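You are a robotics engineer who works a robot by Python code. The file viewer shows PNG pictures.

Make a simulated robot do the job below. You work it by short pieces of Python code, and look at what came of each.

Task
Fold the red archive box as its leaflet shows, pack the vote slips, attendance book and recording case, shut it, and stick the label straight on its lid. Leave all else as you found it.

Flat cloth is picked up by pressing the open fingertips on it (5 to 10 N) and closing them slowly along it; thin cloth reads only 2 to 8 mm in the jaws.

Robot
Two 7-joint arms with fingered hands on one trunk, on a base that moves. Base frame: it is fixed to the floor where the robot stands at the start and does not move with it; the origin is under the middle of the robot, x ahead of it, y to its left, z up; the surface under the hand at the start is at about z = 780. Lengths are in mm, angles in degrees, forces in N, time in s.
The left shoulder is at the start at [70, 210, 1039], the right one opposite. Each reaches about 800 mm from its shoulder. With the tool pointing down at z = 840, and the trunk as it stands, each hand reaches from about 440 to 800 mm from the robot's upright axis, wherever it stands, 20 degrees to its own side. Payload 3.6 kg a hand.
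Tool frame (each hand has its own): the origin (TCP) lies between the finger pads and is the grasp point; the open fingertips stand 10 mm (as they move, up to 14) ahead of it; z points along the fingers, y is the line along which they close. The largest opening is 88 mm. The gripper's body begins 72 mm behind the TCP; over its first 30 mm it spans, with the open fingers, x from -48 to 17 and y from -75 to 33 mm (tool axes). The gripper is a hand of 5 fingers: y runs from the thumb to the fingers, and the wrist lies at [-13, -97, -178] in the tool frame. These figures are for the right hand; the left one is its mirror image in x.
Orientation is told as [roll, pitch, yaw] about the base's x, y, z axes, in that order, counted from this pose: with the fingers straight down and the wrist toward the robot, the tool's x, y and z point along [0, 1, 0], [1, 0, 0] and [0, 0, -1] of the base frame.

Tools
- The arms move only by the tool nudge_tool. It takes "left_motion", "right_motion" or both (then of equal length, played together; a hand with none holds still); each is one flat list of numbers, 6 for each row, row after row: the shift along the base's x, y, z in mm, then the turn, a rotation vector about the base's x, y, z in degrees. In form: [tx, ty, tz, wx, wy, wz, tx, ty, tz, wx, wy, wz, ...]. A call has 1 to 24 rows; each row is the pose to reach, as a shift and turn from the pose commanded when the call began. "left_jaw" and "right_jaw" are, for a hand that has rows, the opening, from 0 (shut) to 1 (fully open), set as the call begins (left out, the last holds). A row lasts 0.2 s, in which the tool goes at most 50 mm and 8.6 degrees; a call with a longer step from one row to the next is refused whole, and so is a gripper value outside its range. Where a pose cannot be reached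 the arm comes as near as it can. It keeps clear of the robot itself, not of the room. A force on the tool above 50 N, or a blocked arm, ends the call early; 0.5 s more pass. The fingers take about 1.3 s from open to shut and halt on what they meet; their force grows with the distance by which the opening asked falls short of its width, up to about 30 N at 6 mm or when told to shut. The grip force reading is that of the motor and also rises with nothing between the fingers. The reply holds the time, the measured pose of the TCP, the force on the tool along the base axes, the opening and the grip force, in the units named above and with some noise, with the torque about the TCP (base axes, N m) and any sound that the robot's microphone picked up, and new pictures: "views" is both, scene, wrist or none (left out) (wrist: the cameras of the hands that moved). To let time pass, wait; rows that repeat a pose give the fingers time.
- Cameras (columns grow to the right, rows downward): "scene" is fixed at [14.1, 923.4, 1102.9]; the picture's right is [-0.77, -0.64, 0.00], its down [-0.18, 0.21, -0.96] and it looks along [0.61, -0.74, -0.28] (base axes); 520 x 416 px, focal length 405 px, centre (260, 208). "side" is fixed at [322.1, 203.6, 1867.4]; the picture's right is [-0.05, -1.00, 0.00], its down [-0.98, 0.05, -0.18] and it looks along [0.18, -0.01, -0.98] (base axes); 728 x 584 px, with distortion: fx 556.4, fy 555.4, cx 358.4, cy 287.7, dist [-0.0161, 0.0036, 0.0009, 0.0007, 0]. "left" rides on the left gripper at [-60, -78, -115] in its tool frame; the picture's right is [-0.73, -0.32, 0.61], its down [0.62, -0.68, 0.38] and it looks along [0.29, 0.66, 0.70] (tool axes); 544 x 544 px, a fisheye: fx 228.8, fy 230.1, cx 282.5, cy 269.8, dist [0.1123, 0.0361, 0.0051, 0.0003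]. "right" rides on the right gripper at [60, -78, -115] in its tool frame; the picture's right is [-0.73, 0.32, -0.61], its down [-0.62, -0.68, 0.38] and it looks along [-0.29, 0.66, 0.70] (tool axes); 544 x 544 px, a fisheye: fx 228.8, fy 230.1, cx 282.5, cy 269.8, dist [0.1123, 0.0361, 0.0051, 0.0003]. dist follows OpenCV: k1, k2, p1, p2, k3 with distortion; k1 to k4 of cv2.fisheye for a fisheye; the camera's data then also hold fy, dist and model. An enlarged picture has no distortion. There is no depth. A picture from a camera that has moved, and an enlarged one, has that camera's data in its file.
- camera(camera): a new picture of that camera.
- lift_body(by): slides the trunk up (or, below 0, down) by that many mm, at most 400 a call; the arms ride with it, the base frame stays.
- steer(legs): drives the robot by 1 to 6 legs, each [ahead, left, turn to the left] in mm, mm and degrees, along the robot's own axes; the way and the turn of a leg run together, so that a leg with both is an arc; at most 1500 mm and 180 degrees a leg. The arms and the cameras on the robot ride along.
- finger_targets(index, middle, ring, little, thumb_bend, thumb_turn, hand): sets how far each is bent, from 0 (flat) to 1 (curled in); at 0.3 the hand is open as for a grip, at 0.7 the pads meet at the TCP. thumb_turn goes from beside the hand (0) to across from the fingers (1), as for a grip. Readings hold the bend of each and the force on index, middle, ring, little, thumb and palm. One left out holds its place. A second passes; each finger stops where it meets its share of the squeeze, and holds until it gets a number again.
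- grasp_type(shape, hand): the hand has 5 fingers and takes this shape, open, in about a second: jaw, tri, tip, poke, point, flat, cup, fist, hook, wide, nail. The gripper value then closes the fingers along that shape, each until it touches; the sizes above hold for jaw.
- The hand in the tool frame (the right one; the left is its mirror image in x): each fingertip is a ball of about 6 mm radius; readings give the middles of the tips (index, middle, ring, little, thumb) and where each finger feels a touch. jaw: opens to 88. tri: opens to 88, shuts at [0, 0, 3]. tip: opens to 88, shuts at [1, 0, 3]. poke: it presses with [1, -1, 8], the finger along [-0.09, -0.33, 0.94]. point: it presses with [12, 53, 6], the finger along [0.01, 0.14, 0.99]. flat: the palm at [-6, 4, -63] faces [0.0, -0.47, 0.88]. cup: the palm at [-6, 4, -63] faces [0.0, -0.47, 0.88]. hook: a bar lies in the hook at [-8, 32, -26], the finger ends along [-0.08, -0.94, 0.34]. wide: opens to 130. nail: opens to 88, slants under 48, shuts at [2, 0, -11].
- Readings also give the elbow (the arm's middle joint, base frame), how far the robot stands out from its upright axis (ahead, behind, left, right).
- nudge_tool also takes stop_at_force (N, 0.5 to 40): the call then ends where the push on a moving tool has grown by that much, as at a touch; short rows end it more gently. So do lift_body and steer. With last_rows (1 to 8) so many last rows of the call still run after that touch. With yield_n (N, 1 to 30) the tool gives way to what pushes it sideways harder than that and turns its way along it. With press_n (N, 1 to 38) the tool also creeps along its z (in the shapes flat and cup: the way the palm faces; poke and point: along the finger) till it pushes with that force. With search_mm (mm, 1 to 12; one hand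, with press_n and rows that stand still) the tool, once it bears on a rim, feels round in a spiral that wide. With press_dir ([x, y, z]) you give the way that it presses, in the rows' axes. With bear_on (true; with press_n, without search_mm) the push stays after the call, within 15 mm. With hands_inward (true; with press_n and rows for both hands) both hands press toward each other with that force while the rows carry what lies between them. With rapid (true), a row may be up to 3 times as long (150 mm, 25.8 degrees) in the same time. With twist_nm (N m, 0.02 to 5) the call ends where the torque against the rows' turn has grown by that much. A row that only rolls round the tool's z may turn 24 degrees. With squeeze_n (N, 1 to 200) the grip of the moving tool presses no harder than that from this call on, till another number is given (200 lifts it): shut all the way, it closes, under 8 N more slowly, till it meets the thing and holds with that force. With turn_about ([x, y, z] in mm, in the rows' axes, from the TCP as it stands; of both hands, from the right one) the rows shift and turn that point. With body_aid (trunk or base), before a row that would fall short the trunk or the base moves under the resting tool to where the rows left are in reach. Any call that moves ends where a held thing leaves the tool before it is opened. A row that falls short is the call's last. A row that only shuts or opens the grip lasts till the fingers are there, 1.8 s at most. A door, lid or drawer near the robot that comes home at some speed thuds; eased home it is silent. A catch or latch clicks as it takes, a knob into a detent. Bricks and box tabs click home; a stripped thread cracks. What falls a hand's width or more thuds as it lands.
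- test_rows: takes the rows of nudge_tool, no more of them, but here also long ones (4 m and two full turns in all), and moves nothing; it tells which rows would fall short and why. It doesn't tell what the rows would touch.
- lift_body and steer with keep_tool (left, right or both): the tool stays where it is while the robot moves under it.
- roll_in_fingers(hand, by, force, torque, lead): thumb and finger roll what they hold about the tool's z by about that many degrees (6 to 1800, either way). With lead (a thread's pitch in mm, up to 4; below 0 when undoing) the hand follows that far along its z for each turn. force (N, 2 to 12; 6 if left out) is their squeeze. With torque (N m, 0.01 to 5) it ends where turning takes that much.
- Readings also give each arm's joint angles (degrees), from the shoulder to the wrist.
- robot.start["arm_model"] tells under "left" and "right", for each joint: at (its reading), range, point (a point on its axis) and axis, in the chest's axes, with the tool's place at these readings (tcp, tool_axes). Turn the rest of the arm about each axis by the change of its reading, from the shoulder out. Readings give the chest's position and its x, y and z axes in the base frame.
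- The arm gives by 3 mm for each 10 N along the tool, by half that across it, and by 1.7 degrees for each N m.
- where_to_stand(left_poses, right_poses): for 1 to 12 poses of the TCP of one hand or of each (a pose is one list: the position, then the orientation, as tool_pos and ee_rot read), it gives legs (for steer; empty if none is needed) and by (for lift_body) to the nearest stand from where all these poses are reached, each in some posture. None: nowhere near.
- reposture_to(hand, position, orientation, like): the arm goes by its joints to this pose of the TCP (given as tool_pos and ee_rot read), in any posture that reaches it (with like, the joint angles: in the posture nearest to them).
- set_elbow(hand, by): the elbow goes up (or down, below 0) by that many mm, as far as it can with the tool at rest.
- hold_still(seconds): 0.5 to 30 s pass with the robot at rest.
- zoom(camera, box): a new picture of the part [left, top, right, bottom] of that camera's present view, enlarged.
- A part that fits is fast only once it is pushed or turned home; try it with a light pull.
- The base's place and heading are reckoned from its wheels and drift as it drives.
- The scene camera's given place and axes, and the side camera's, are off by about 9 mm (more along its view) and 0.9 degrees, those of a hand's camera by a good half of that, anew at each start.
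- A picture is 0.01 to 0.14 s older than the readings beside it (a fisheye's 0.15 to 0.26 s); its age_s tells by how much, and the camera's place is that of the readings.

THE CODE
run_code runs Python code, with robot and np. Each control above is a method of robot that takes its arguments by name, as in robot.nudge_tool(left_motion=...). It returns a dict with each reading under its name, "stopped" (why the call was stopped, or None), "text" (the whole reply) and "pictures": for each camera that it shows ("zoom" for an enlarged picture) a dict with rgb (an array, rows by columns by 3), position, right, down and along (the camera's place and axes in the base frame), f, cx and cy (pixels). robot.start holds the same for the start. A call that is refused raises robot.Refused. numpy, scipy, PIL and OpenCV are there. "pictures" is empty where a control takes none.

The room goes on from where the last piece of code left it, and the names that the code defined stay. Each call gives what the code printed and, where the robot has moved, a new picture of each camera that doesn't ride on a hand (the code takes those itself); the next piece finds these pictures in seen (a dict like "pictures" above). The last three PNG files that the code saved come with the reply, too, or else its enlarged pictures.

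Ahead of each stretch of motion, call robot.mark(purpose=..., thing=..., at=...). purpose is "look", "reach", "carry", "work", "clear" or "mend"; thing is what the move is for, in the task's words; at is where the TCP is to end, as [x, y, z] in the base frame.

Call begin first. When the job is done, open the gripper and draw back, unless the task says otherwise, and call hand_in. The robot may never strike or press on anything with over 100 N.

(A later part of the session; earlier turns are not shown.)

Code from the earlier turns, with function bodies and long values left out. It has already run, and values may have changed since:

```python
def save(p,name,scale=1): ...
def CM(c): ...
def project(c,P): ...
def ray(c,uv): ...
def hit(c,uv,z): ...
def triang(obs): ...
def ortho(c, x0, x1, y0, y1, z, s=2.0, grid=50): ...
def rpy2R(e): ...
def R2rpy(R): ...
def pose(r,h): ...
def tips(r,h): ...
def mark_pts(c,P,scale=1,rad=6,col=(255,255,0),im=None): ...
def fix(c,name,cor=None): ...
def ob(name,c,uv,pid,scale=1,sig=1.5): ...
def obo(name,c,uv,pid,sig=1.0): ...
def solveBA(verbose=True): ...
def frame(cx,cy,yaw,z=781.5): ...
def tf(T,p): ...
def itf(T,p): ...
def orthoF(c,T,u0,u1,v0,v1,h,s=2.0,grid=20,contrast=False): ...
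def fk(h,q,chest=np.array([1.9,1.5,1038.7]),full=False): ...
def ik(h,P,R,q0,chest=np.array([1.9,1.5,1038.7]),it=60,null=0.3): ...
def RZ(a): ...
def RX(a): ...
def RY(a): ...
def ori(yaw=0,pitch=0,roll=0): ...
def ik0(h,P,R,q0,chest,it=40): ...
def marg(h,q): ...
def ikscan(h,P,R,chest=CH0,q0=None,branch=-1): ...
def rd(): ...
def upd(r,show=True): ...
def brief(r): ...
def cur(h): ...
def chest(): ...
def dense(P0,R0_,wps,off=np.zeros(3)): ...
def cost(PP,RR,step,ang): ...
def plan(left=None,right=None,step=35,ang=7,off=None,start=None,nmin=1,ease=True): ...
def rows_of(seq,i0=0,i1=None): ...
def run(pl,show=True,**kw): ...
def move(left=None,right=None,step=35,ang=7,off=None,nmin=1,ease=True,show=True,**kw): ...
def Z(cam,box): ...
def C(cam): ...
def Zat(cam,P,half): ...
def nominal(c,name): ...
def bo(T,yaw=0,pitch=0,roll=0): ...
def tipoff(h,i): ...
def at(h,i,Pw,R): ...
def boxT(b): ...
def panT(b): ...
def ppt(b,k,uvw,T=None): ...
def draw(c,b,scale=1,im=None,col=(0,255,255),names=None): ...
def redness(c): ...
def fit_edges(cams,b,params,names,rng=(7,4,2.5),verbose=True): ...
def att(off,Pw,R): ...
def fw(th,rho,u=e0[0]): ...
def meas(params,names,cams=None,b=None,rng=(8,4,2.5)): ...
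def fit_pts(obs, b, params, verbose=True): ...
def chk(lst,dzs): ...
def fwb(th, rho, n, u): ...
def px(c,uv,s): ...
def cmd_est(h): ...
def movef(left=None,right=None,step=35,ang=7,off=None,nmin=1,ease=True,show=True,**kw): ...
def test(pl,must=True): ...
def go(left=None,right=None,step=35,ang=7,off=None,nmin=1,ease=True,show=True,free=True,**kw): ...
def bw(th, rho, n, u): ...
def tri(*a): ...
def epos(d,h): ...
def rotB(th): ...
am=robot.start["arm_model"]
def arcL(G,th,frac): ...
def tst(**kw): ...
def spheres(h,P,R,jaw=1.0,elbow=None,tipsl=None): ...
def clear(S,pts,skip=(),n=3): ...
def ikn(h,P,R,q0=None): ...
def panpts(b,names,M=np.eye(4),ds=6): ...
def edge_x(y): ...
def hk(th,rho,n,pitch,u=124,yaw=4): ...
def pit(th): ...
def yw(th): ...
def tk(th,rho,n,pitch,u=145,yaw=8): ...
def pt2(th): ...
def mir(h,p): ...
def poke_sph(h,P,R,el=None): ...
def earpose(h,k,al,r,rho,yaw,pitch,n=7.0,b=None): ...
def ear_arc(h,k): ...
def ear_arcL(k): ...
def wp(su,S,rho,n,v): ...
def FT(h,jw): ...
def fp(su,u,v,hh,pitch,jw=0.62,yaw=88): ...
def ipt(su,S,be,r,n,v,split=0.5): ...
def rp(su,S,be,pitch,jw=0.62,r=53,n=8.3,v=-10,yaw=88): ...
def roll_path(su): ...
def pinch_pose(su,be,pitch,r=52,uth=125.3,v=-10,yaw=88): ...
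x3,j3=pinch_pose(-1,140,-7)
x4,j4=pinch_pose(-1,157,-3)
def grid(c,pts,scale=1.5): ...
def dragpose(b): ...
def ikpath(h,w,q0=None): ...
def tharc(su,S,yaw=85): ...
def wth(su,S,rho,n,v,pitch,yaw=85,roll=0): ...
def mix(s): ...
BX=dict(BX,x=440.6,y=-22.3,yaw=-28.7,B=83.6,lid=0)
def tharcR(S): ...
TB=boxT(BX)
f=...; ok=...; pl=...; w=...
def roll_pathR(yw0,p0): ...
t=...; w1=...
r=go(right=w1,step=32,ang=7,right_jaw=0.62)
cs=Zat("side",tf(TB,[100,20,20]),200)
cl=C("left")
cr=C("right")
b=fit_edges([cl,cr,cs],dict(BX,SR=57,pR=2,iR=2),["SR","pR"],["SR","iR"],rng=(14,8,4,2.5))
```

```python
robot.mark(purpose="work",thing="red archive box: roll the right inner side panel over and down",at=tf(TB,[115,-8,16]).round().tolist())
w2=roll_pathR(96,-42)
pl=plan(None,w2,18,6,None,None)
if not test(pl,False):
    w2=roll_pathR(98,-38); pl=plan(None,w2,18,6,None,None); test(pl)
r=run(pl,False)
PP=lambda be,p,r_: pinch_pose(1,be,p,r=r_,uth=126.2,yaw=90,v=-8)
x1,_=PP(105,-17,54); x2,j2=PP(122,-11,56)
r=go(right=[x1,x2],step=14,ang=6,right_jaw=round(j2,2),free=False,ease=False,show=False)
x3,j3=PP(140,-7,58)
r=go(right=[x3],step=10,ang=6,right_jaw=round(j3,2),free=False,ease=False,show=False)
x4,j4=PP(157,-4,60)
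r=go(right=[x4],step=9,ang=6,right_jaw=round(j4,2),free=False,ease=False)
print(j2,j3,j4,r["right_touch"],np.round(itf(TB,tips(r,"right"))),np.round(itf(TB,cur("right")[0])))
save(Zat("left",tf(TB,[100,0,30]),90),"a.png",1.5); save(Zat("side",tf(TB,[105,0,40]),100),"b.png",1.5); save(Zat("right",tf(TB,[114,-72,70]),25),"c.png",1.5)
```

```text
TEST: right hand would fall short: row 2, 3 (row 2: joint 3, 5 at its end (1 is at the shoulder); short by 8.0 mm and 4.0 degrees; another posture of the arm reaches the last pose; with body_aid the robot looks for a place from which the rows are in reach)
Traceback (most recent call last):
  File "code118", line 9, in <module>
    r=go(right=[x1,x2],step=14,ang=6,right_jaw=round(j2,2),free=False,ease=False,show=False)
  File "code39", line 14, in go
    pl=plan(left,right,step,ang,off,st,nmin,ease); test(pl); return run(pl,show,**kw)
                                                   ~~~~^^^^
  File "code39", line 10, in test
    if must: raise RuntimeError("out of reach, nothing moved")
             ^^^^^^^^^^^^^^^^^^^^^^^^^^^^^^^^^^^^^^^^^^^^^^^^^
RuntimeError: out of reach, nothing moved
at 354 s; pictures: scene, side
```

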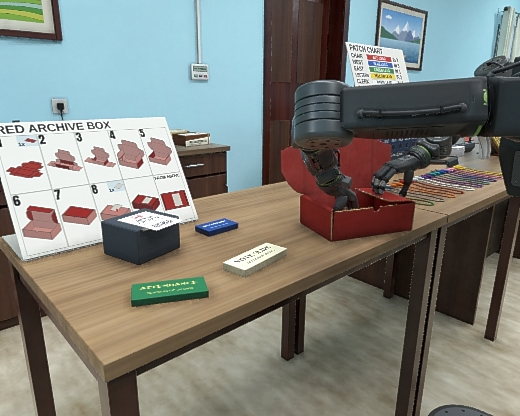

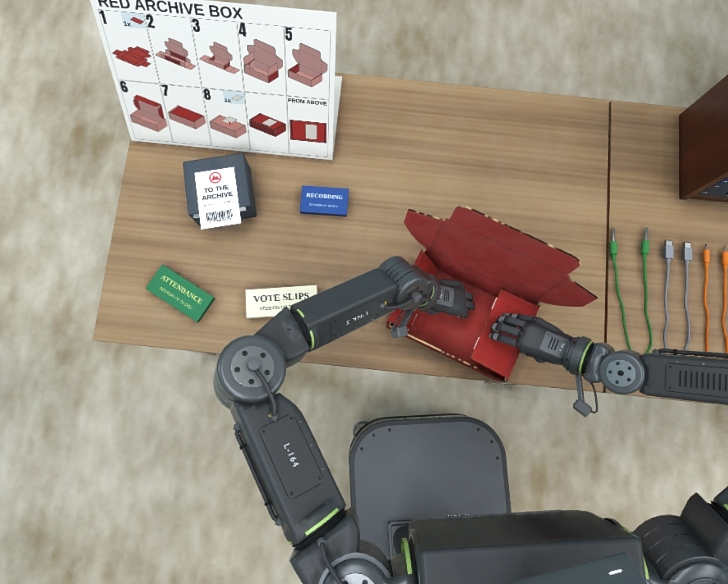

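```python
brief(rd()); print(rd()["right_elbow"])
q0=np.array(rd()["right_joint angles"]); P,R=cur("right")
# walk the null space
for sg in (1,-1):
    q=q0.copy(); n0=None; _,_,J,_=ik0("right",P,R,q,chest(),5)
    for k in range(36):
        n=np.linalg.svd(J)[2][-1]; n=n*sg if n0 is None else n*np.sign(n@n0); n0=n
        q,e,J,pts=ik0("right",P,R,q+n*8,chest(),8)
        if k%4==3: print(sg,np.round(q).astype(int),np.round(pts[3]))
```

```text
t 353.9 stopped: None
  L [459.2, 17.8, 792.3] [0.2, -0.2, -98.6] F [-1.1, -0.6, 25.0] w 56.9 ff [7.2, 6.8, 0.0, 0.1, 11.0, 0.0] q [88, 31, -110, 95, -63, 41, 128]
  R [385.0, -85.8, 860.2] [0.2, -22.1, 61.1] F [-2.6, -3.0, 3.8] w 56.5 ff [0.1, 1.8, 0.0, 0.0, 2.6, 0.0] q [117, 55, -148, 136, 154, 15, -70]
  > right joints allow a turn about the tool's z of: [10.0, -260.0]
[252.5, -450.8, 1161.0]
1 [ 122   48 -156  136  135   20  -47] [ 262. -431. 1192.]
1 [ 128   35 -166  136  122   31  -27] [ 284. -383. 1235.]
1 [ 131   17 -176  136  117   48  -12] [ 306. -298. 1273.]
1 [ 131   -4 -186  136  118   67   -1] [ 316. -194. 1279.]
1 [ 127  -24 -196  136  123   86   10] [ 309.  -95. 1248.]
1 [ 118  -41 -210  136  130  102   22] [ 289.  -20. 1191.]
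1 [ 104  -53 -228  136  140  113   34] [ 265.   21. 1129.]
1 [  86  -60 -248  136  149  120   45] [ 244.   39. 1077.]
1 [  67  -61 -269  136  158  125   55] [ 225.   44. 1032.]
-1 [ 110   59 -140  136  174   13  -92] [ 236. -466. 1139.]
-1 [ 103   63 -131  136  193   14 -115] [ 226. -475. 1117.]
-1 [  93   66 -119  136  211   16 -135] [ 215. -482. 1092.]
-1 [  78   68 -102  136  225   20 -152] [ 202. -486. 1063.]
-1 [  59   68  -82  136  234   26 -164] [ 188. -487. 1031.]
-1 [  40   66  -60  136  239   33 -174] [ 172. -481.  994.]
-1 [  22   59  -39  136  242   43 -183] [ 152. -464.  944.]
-1 [   9   45  -21  136  243   57 -193] [ 127. -420.  880.]
-1 [   2   26   -8  136  240   76 -203] [ 107. -341.  822.]
at 354 s; pictures: none, as the robot has not moved
```

```python
RNG=np.array(am["right"]["range"])
def nullscan(h,P,R,q0,ch,steps=14):
    q,e,J,pts=ik0(h,P,R,q0,ch,60); best=(-999,q)
    if e>3e-3: return best
    for sg in (1,-1):
        qq=q.copy(); JJ=J; n0=None
        for k in range(steps):
            m=min((qq-RNG[:,0]).min(),(RNG[:,1]-qq).min())
            if m>best[0]: best=(m,qq.copy())
            n=np.linalg.svd(JJ)[2][-1]; n=n*sg if n0 is None else n*np.sign(n@n0); n0=n
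            qq,e,JJ,_=ik0(h,P,R,qq+n*5,ch,6)
    return best
for dch in ([0,0,0],[0,0,80],[0,0,-80],[-80,0,0],[0,80,0]):
    for yaw in (75,90,105):
        out=[]; q0=np.array(rd()["right_joint angles"])
        for x in (pinch_pose(1,122,-11,r=56,yaw=yaw)[0],pinch_pose(1,157,-4,r=60,yaw=yaw)[0],(tf(TB,[115,-8,16]),bo(TB,yaw,8,0))):
            m,q=nullscan("right",*x,q0,chest()+dch); q0=q; out.append((round(m),np.round(q[2:6]).astype(int).tolist()))
        print(dch,yaw,out)
```

```text
[0, 0, 0] 75 [(-8, [-155, 140, 172, 37]), (-11, [-158, 137, 174, 34]), (-16, [-163, 132, 180, 22])]
[0, 0, 0] 90 [(-6, [-152, 133, 170, 16]), (-9, [-156, 131, 171, 17]), (-14, [-161, 128, 177, 12])]
[0, 0, 0] 105 [(8, [-139, 125, 107, -9]), (-6, [-153, 125, 146, 0]), (-13, [-160, 125, 176, 2])]
[0, 0, 80] 75 [(-2, [-147, 131, 166, 40]), (-6, [-153, 127, 169, 38]), (-15, [-162, 123, 177, 29])]
[0, 0, 80] 90 [(1, [-146, 125, 160, 20]), (-3, [-150, 122, 166, 21]), (-12, [-159, 120, 176, 18])]
[0, 0, 80] 105 [(9, [-138, 117, 98, -2]), (-1, [-148, 116, 154, 4]), (-11, [-158, 116, 172, 7])]
[0, 0, -80] 75 [(-12, [-159, 145, 176, 27]), (-14, [-161, 142, 176, 24]), (-17, [-164, 136, 179, 10])]
[0, 0, -80] 90 [(-10, [-157, 138, 172, 8]), (-12, [-159, 136, 175, 8]), (-16, [-163, 133, 177, 2])]
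[0, 0, -80] 105 [(12, [-135, 129, 118, -19]), (15, [-129, 129, 101, -27]), (15, [-129, 129, 96, -36])]
[-80, 0, 0] 75 [(-6, [-153, 124, 169, 23]), (-9, [-156, 120, 173, 20]), (-16, [-163, 114, 179, 8])]
[-80, 0, 0] 90 [(0, [-147, 116, 162, 4]), (-5, [-152, 114, 168, 4]), (-11, [-158, 111, 128, -3])]
[-80, 0, 0] 105 [(37, [-109, 107, 114, -29]), (38, [-109, 106, 103, -32]), (38, [-109, 106, 93, -43])]
[0, 80, 0] 75 [(-16, [-162, 139, 180, 22]), (-18, [-165, 136, 181, 22]), (-23, [-170, 132, 187, 15])]
[0, 80, 0] 90 [(-17, [-164, 131, 178, 2]), (-18, [-165, 130, 179, 5]), (-23, [-170, 128, 186, 5])]
[0, 80, 0] 105 [(22, [-124, 122, 119, -28]), (21, [-123, 123, 104, -30]), (20, [-125, 124, 90, -39])]
at 354 s; pictures: none, as the robot has not moved
```

```python
xa=rp(1,90,92,-22,yaw=113,r=52,v=-16); print(np.round(itf(TB,xa[0]+xa[1]@np.array([0,-35,2.3]))))
# keep the thumb on the wall: shift along u
th=itf(TB,xa[0]+xa[1]@np.array([0,-35,2.3])); xa=(xa[0]+TB[:3,:3]@[125.5-th[0],0,0],xa[1])
print(np.round(itf(TB,xa[0]+xa[1]@FT("right",.62))))
pl=plan(None,[xa],14,5,None,None); ok=test(pl,False); print(ok)
assert ok
r=run(pl)
r=upd(robot.set_elbow(hand="right",by=-110)); print(r["right_elbow"])
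save(Zat("side",tf(TB,[105,0,40]),130),"b.png",1.5)
```

```text
[121.   7.  61.]
[ 66. -16.  86.]
True
t 355.8 stopped: None
  L [459.3, 17.9, 792.3] [0.2, -0.2, -98.6] F [-0.8, -0.4, 24.3] w 57.0 ff [6.9, 6.8, 0.0, 0.0, 10.9, 0.1] q [88, 31, -110, 96, -63, 41, 128]
  R [393.2, -93.9, 856.0] [-0.2, -21.9, 83.7] F [-0.7, -1.0, 1.2] w 55.2 ff [0.4, 1.3, 0.0, 0.1, 1.3, 0.1] q [98, 62, -122, 123, 141, -22, -72]
  > right joints allow a turn about the tool's z of: [20.0, -170.0]
t 357.4 stopped: None
  L [459.3, 17.9, 792.3] [0.2, -0.2, -98.6] F [-1.6, -0.3, 24.9] w 57.0 ff [7.1, 6.9, 0.0, 0.0, 10.7, 0.0] q [88, 31, -111, 96, -63, 41, 128]
  R [393.0, -93.7, 856.2] [-0.2, -21.8, 83.7] F [-0.3, -1.1, 0.4] w 53.7 ff [0.2, 1.4, 0.1, 0.0, 1.4, 0.0] q [48, 63, -63, 123, 107, -41, -46]
[199.1, -472.3, 995.6]
at 357 s; pictures: scene, side, b.png
```

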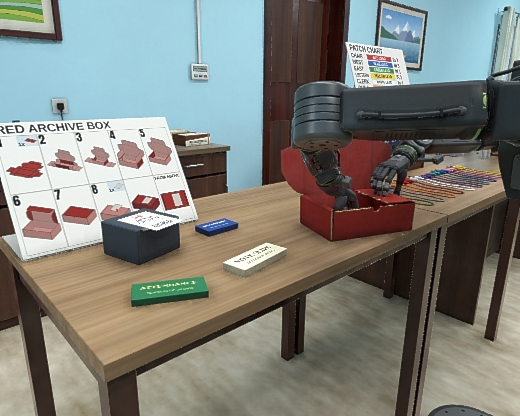

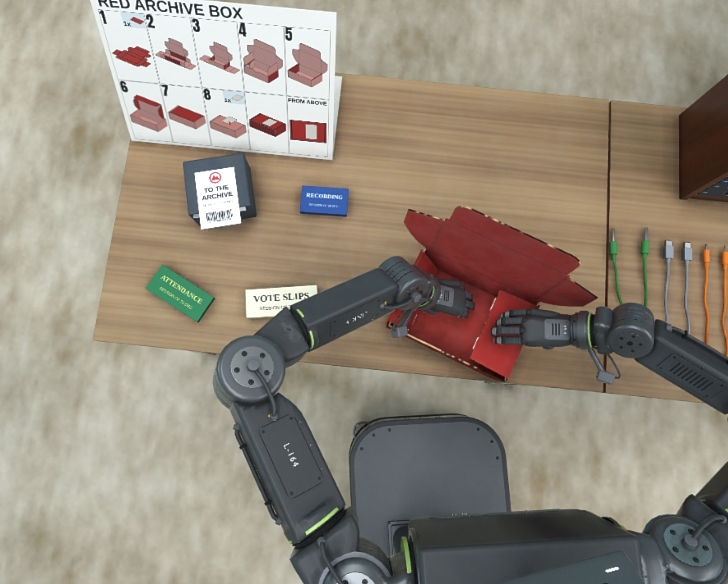

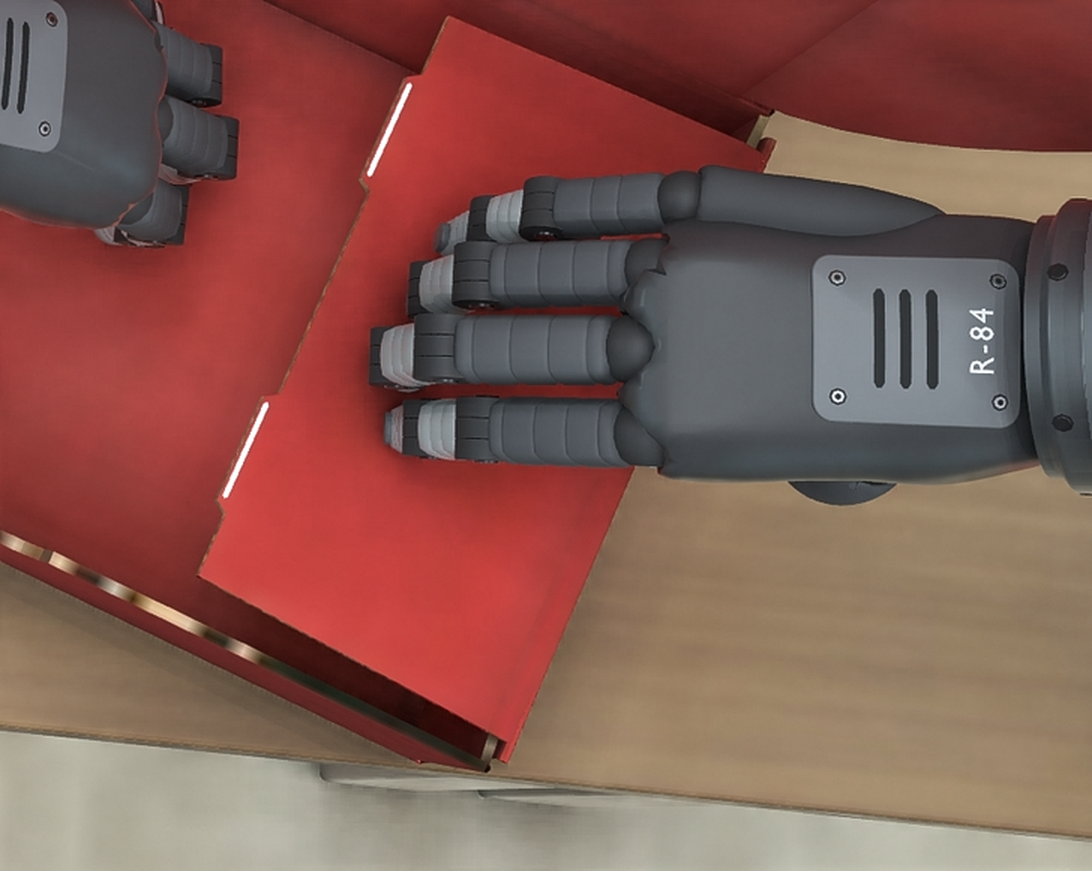

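```python
PP=lambda be,p,r_,yw_: pinch_pose(1,be,p,r=r_,uth=126.2,yaw=yw_,v=-9)
x1,_=PP(105,-17,53,103); x2,j2=PP(122,-11,56,95)
r=go(right=[x1,x2],step=14,ang=6,right_jaw=round(j2,2),free=False,ease=False,show=False)
x3,j3=PP(140,-7,58,91)
r=go(right=[x3],step=10,ang=6,right_jaw=round(j3,2),free=False,ease=False,show=False)
x4,j4=PP(157,-4,60,90)
r=go(right=[x4],step=9,ang=6,right_jaw=round(j4,2),free=False,ease=False)
print(j2,j3,j4,r["right_touch"],np.round(itf(TB,tips(r,"right"))),np.round(itf(TB,cur("right")[0])))
save(Zat("left",tf(TB,[100,0,30]),90),"a.png",1.5); save(Zat("side",tf(TB,[105,0,40]),100),"b.png",1.5); save(Zat("right",tf(TB,[114,-72,70]),25),"c.png",1.5)
```

```text
t 360.9 stopped: None
  L [460.3, 17.3, 791.4] [0.2, -0.3, -98.6] F [-0.5, 0.5, 23.6] w 56.7 ff [8.1, 6.8, 0.1, 0.0, 9.1, 0.1] q [88, 32, -110, 95, -63, 41, 128]
  R [382.3, -98.6, 806.6] [-0.1, -3.9, 61.1] F [-2.1, -6.4, 7.7] w 29.0 ff [1.8, 0.0, 0.0, 0.0, 8.4, 0.0] q [49, 60, -70, 132, 58, -51, 10]
  > right joints allow a turn about the tool's z of: [40.0, -200.0]
0.603676055453645 0.5050004079033025 0.36118128753077344 [[5.2, 12.1, 2.8], None, None, None, [-0.4, -15.6, 2.0]] [[ 88. -15.  25.]
 [ 86.  -2.  26.]
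 [ 86.  13.  28.]
 [ 85.  25.  37.]
 [122. -11.  24.]] [104. -11.  27.]
at 362 s; pictures: scene, side, a.png, b.png, c.png
```

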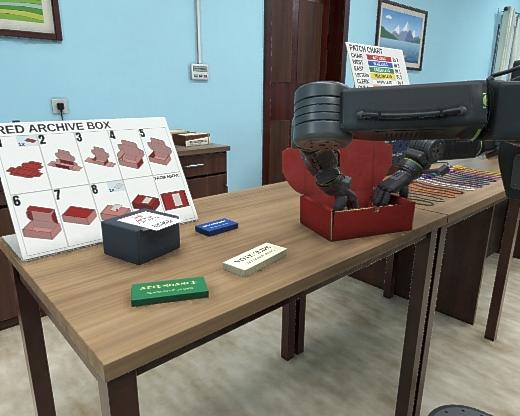

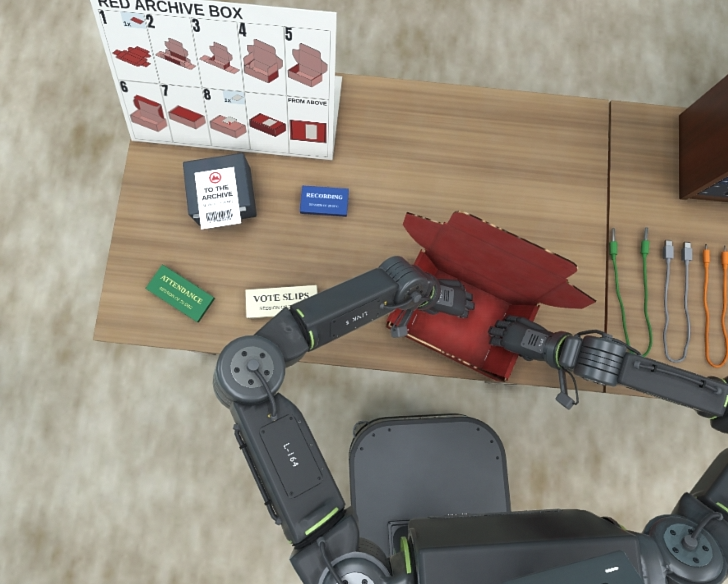

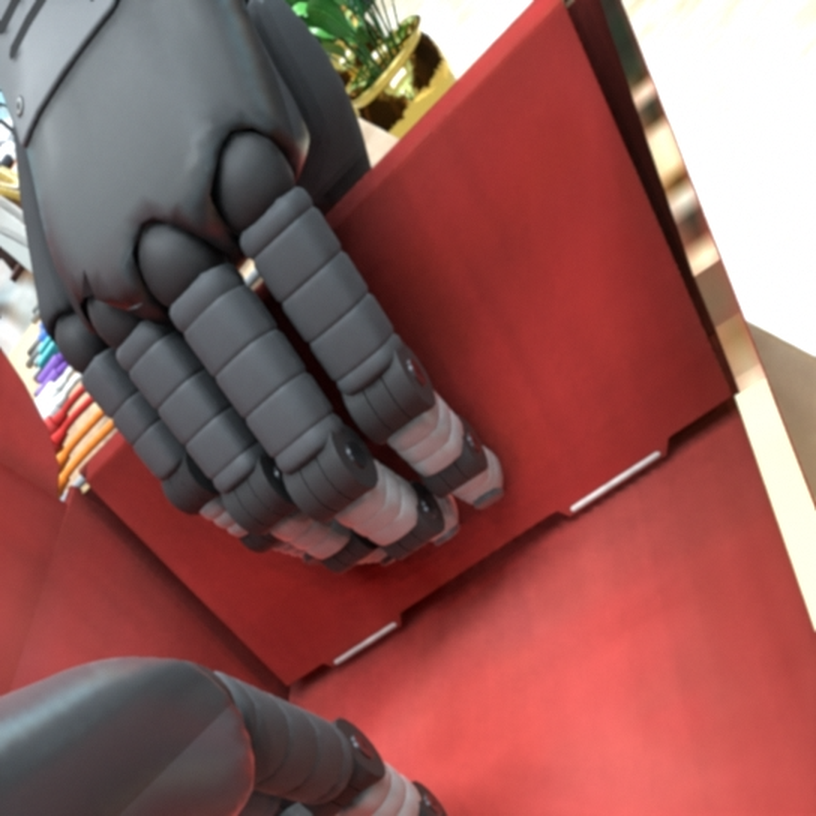

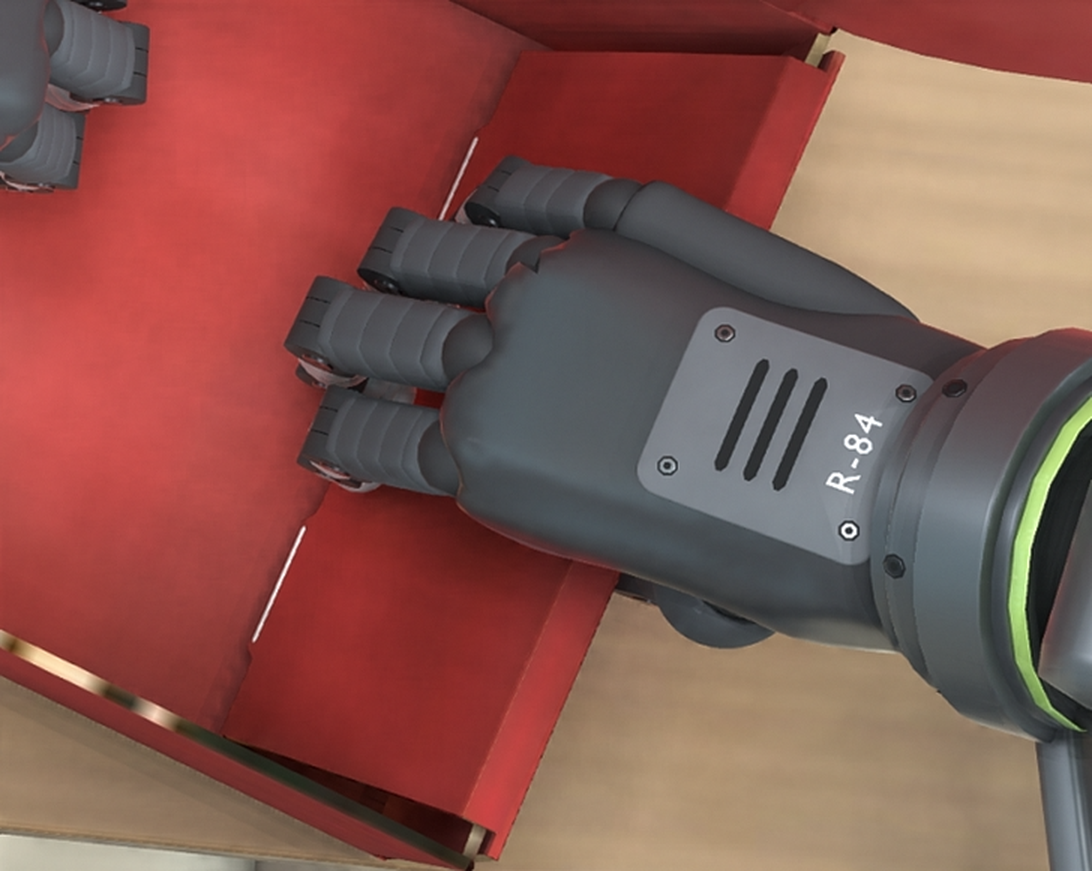

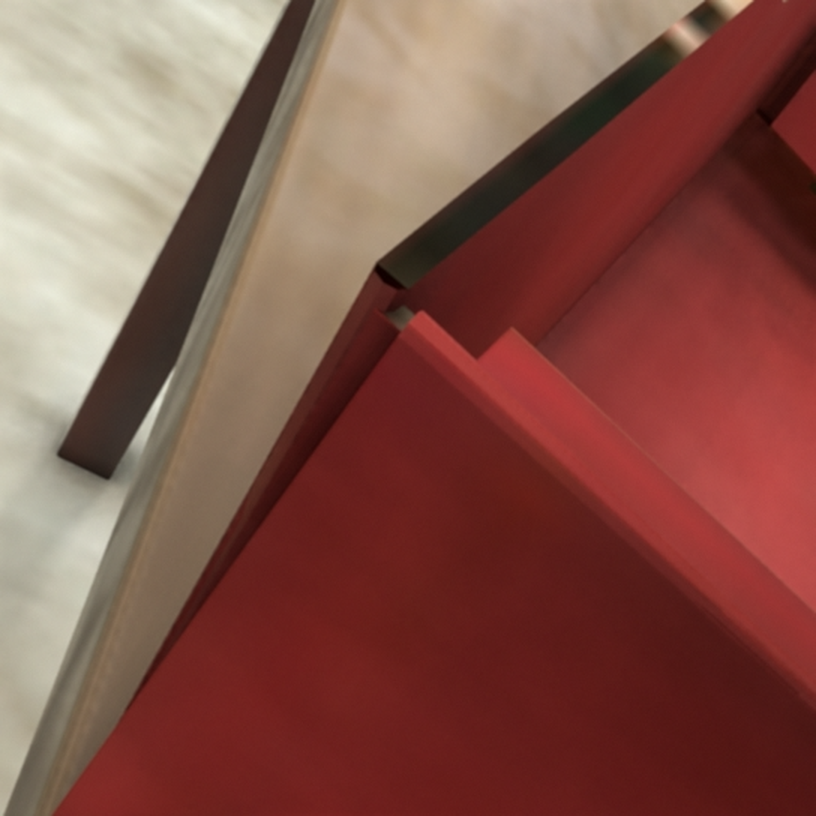

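```python
x5=(tf(TB,[116,-9,16]),bo(TB,90,0,0))
r=go(right=[x5],step=6,ang=6,right_jaw=0,squeeze_n=40,ease=False)
r=upd(robot.nudge_tool(right_motion=[0,0,0,0,0,0]*3))
print(r["right_finger_force"],r["right_touch"],np.round(itf(TB,tips(r,"right")),1),np.round(itf(TB,cur("right")[0]),1))
save(Zat("left",tf(TB,[108,0,15]),70),"a.png",1.5); save(Zat("side",tf(TB,[110,-45,30]),45),"b.png",1.5); save(Zat("right",tf(TB,[114,-72,70]),25),"c.png",1.5)
```

```text
t 362.9 stopped: None
  L [459.1, 18.6, 792.1] [0.4, -0.2, -98.6] F [0.7, 0.2, 23.1] w 56.8 ff [6.5, 6.4, 0.1, 0.0, 11.0, 0.1] q [88, 31, -111, 96, -63, 41, 128]
  R [376.1, -108.8, 798.4] [0.3, -0.2, 61.3] F [-4.5, -0.8, 7.5] w 16.8 ff [16.3, 5.2, 0.2, 0.0, 21.9, 0.0] q [49, 60, -71, 132, 60, -54, 9]
  > right joints allow a turn about the tool's z of: [40.0, -200.0]
  > heard: click, click
t 363.6 stopped: None
  L [459.1, 18.7, 792.1] [0.4, -0.2, -98.6] F [1.1, 0.0, 23.6] w 56.8 ff [7.2, 6.9, 0.0, 0.1, 9.5, 0.1] q [88, 31, -111, 96, -63, 41, 128]
  R [376.1, -108.6, 798.7] [0.3, -0.2, 61.5] F [-3.4, 0.9, 9.0] w 13.0 ff [14.6, 5.5, 1.4, 0.3, 23.2, 0.0] q [49, 60, -70, 132, 60, -54, 9]
  > right joints allow a turn about the tool's z of: [40.0, -200.0]
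30.0 [[2.3, 5.0, 1.7], [-8.5, 6.4, 0.6], [-23.0, 5.5, -1.4], [-35.3, 6.6, -10.3], [1.1, -3.1, 0.2]] [[106.9 -13.9  16.5]
 [105.9  -1.7  17.3]
 [105.7  12.1  19.7]
 [104.3  25.1  28.1]
 [122.7 -11.9  18.3]] [115.4 -11.1  18.7]
at 364 s; pictures: scene, side, a.png, b.png, c.png
```

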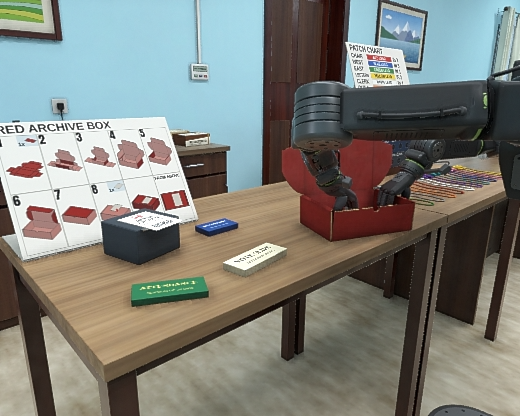

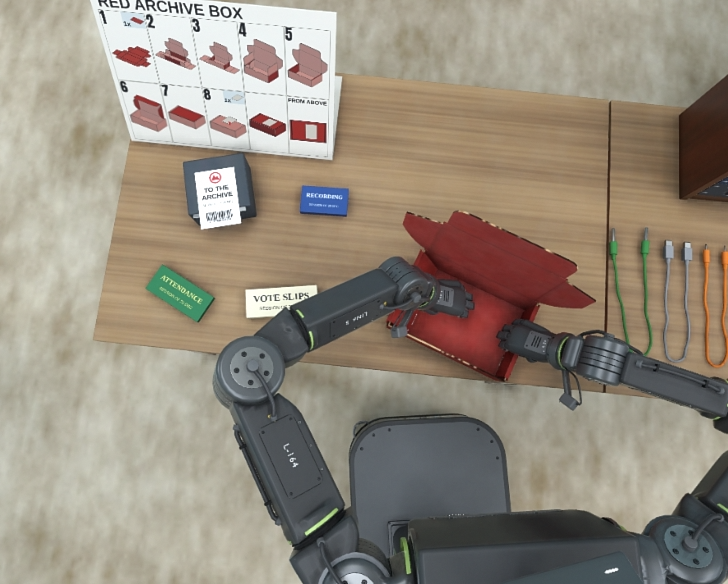

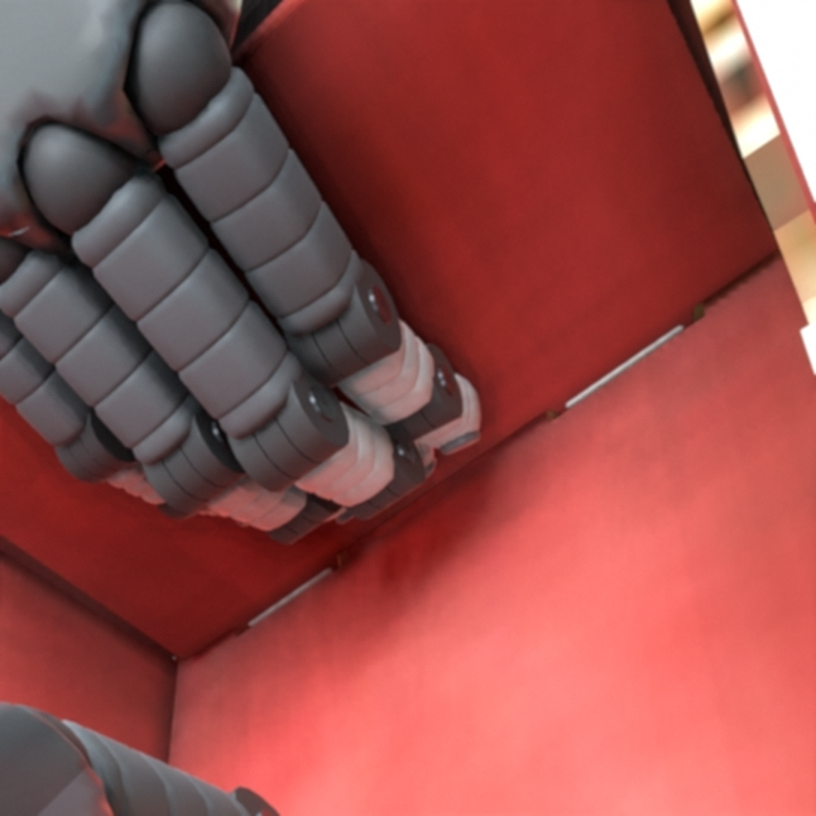

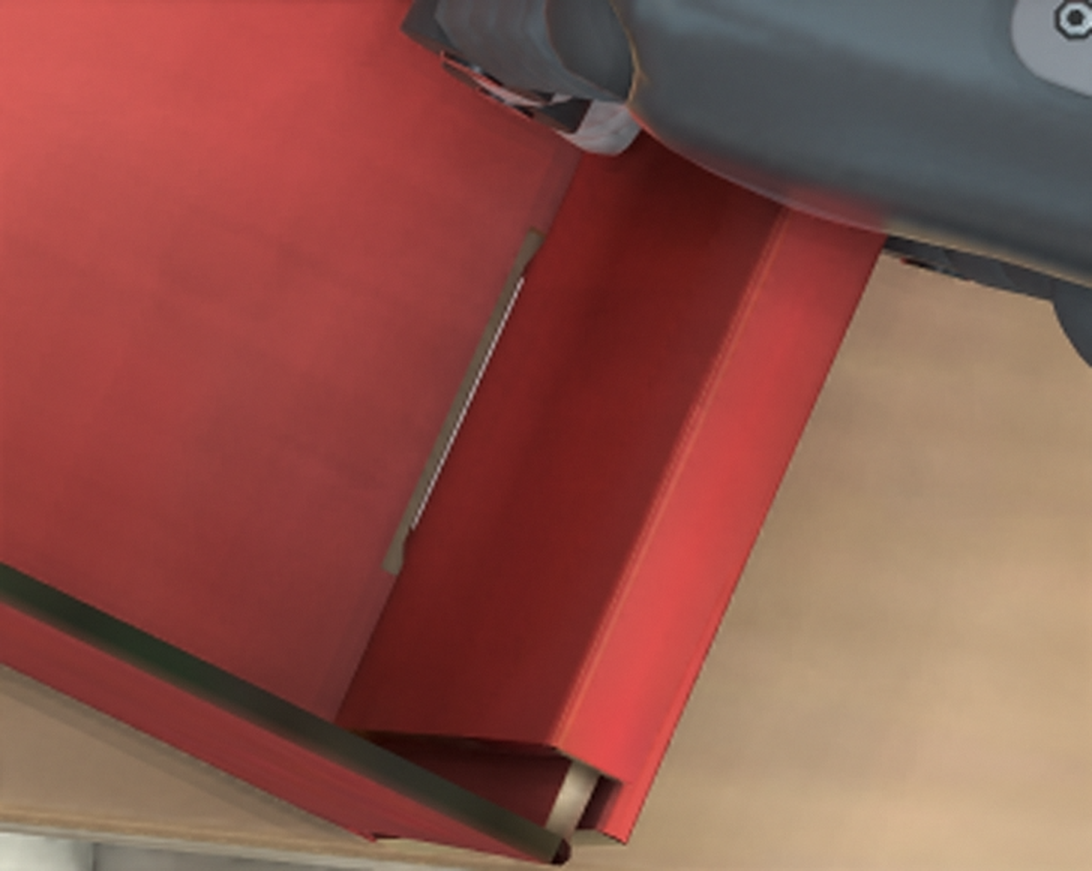

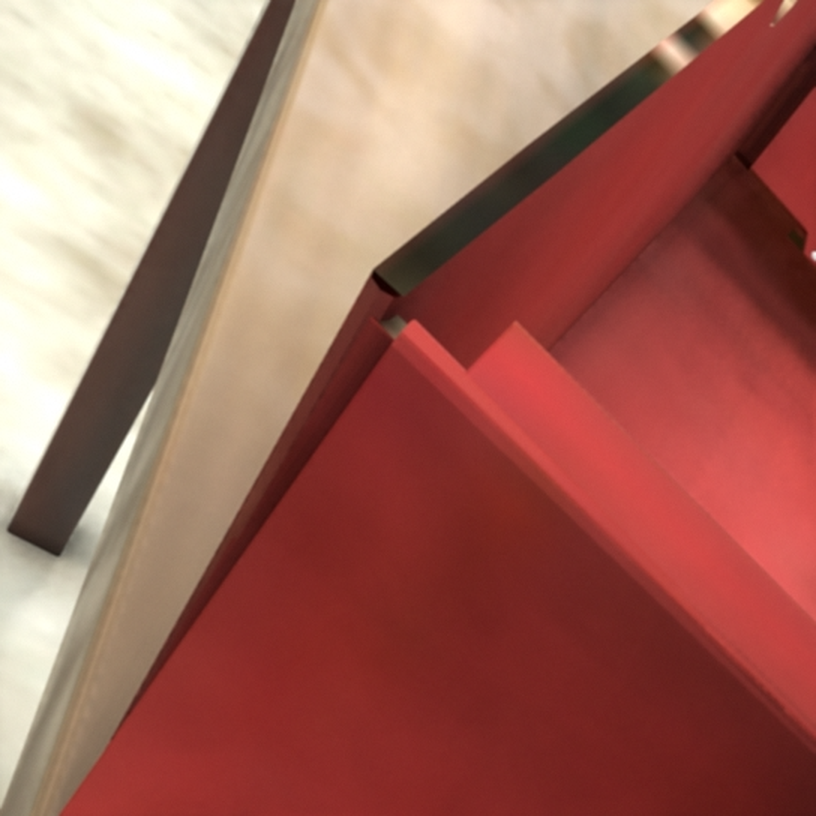

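```python
BX.update(SR=90,pR=90,iR=90,eBR=90,eFR=90)
robot.mark(purpose="mend",thing="red archive box: latch the left inner side panel",at=tf(TB,[-116,-9,15]).round().tolist())
P,R=cur("left")
w=[(tf(TB,[-30,-2,45]),R),(tf(TB,[-40,-5,100]),bo(TB,-76,0,0)),(tf(TB,[-95,-9,100]),bo(TB,-88,-3,0)),(tf(TB,[-97,-10,70]),bo(TB,-90,-4,0)),(tf(TB,[-97,-10,36]),bo(TB,-90,-4,0))]
r=go(left=w,step=30,ang=8,left_jaw=0.62)
print(np.round(itf(TB,tips(r,"left"))))
save(Zat("right",tf(TB,[-100,0,30]),90),"a.png",1.5); save(Zat("scene",tf(TB,[-114,-50,55]),60),"c.png",2); save(C("left"),"b.png",1.5)
```

```text
t 364.7 stopped: stopped in row 4 (left hand): the held thing left the tool; the commanded pose is now the measured one
  L [455.3, 16.2, 815.9] [0.1, -0.1, -98.9] F [0.0, -0.5, 0.3] w 52.7 ff [0.1, 0.0, 0.0, 0.1, 0.5, 0.0] q [92, 32, -110, 99, -63, 42, 131]
  R [377.5, -107.4, 800.6] [0.4, -0.2, 61.5] F [-1.3, -1.2, 2.6] w 11.4 ff [13.9, 5.7, 1.4, 0.9, 22.2, 0.1] q [50, 60, -70, 132, 60, -54, 9]
  > left joints allow a turn about the tool's z of: [80.0, -20.0]
  > stopped in row 4 (left hand): the held thing left the tool; the commanded pose is now the measured one
[[  0.   4.  33.]
 [ -4.  18.  33.]
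 [ -8.  31.  36.]
 [-12.  44.  46.]
 [-64. -14.  34.]]
at 365 s; pictures: scene, side, a.png, c.png, b.png
```

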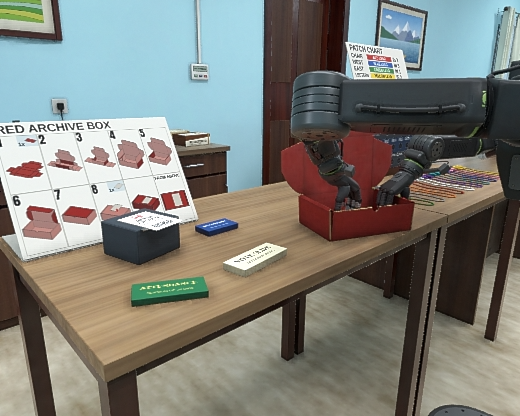

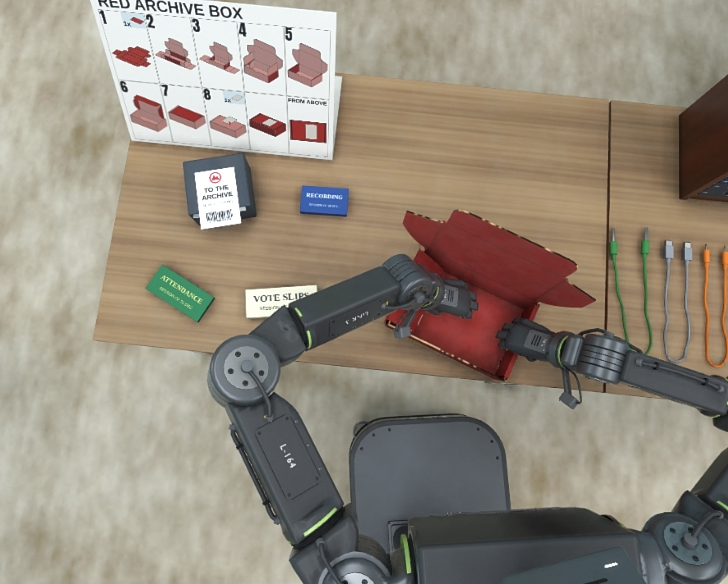

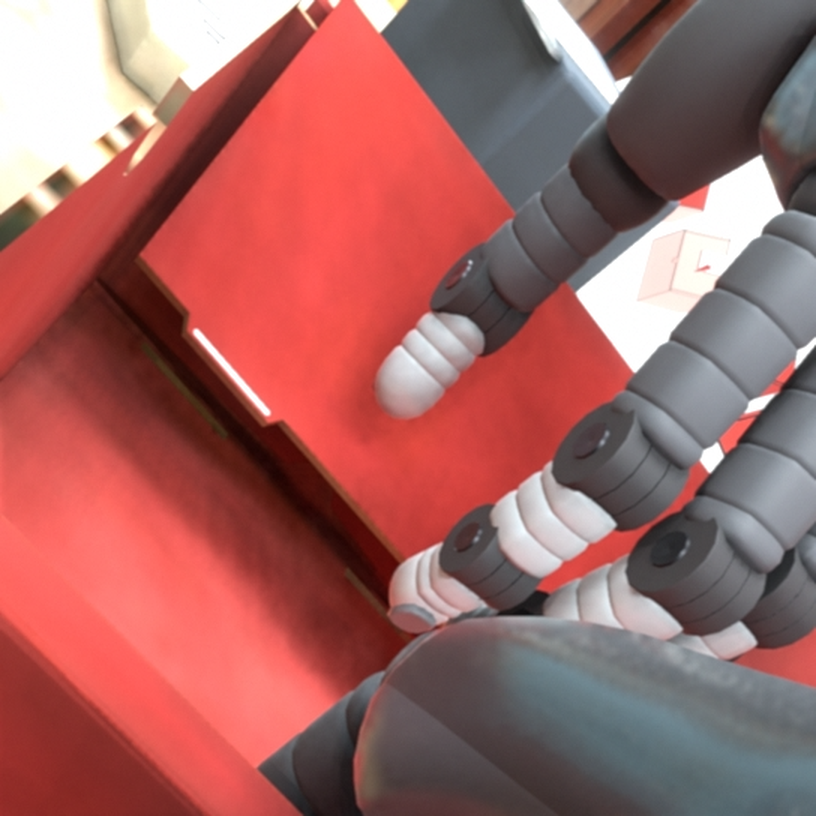

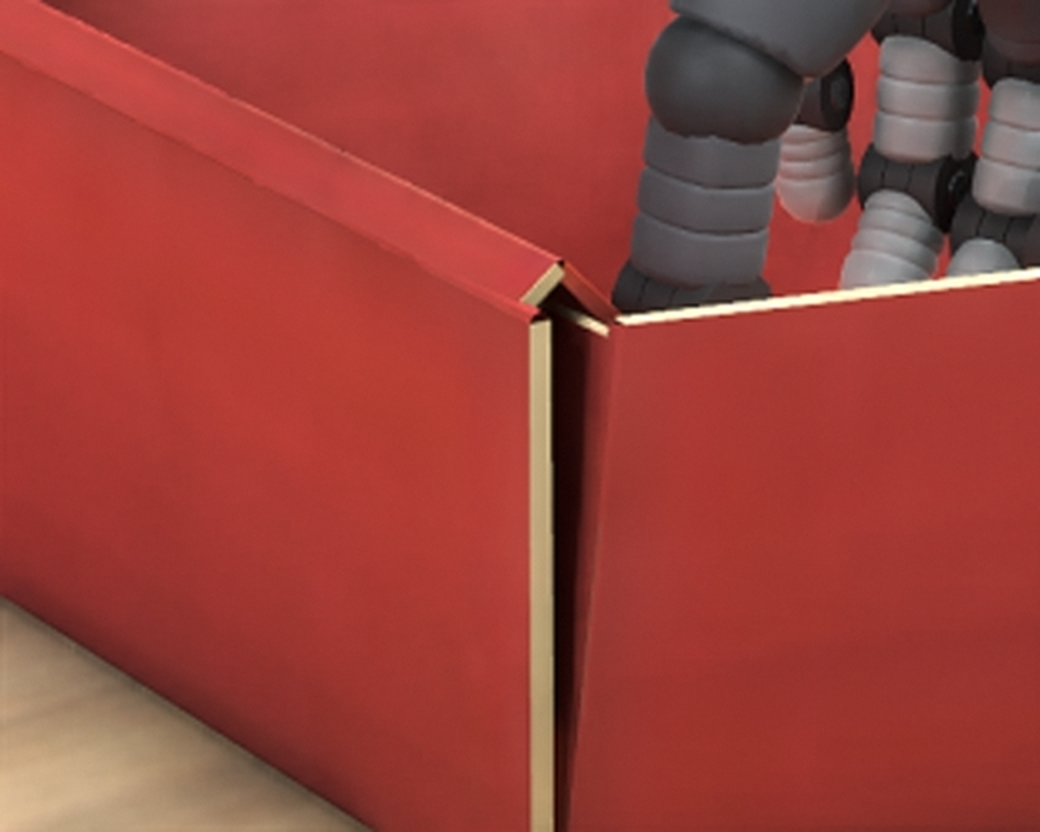

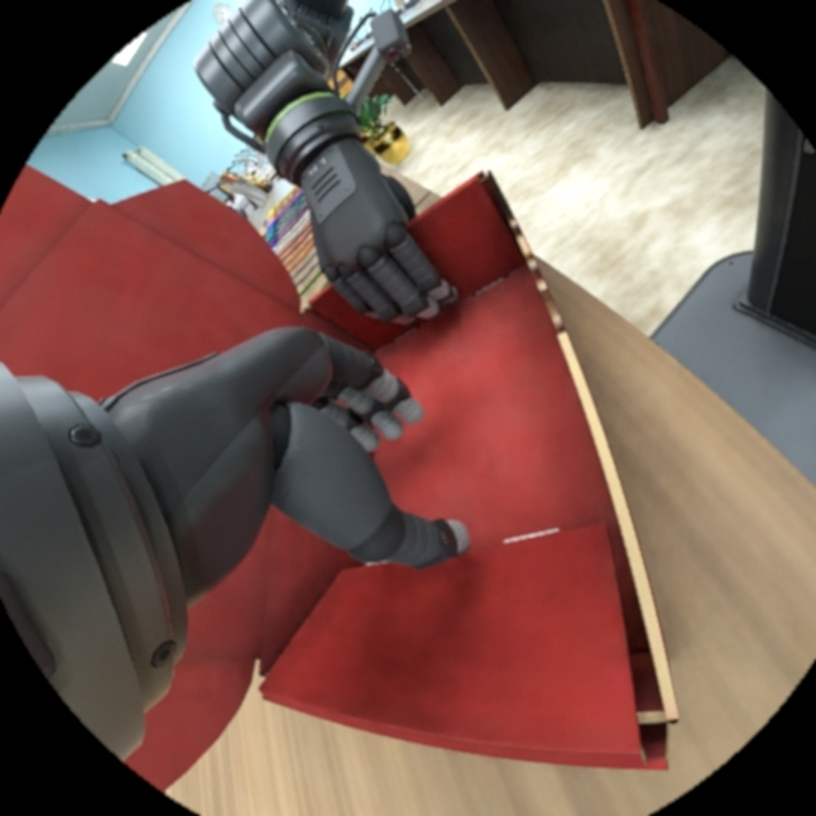

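```python
w=[(tf(TB,[-32,-3,70]),cur("left")[1]),(tf(TB,[-45,-6,106]),bo(TB,-78,-3,0)),(tf(TB,[-92,-10,108]),bo(TB,-90,-10,0))]
r=go(left=w,step=30,ang=8,left_jaw=0.8)
print(np.round(itf(TB,tips(r,"left"))))
cr=Zat("right",tf(TB,[-100,0,30]),110); cz=Zat("scene",tf(TB,[-114,-20,55]),110); cl=C("left")
b=dict(BX,SL=82,pL=50,iL=85)
draw(cr,b,1.5,names=["SL","pL","iL"]).save("a.png"); draw(cz,b,2,names=["SL","pL","iL"]).save("b.png"); draw(cl,b,1.5,names=["SL","pL","iL"]).save("c.png")
```

```text
t 366.6 stopped: None
  L [478.2, 71.7, 885.5] [0.2, -9.7, -118.8] F [-1.0, 0.0, 0.1] w 70.7 ff [0.0, 0.1, 0.0, 0.1, 0.0, 0.0] q [89, 37, -96, 85, -44, 71, 98]
  R [377.2, -107.6, 800.7] [0.4, -0.1, 61.3] F [0.2, -0.9, 1.4] w 10.8 ff [13.6, 5.5, 2.4, 0.3, 22.0, 0.0] q [50, 60, -70, 132, 60, -54, 9]
  > left joints allow a turn about the tool's z of: [20.0, -60.0]
[[ -52.  -15.  110.]
 [ -51.   -0.  110.]
 [ -50.   14.  112.]
 [ -54.   26.  125.]
 [-133.   -9.   96.]]
at 367 s; pictures: scene, side, a.png, b.png, c.png
```

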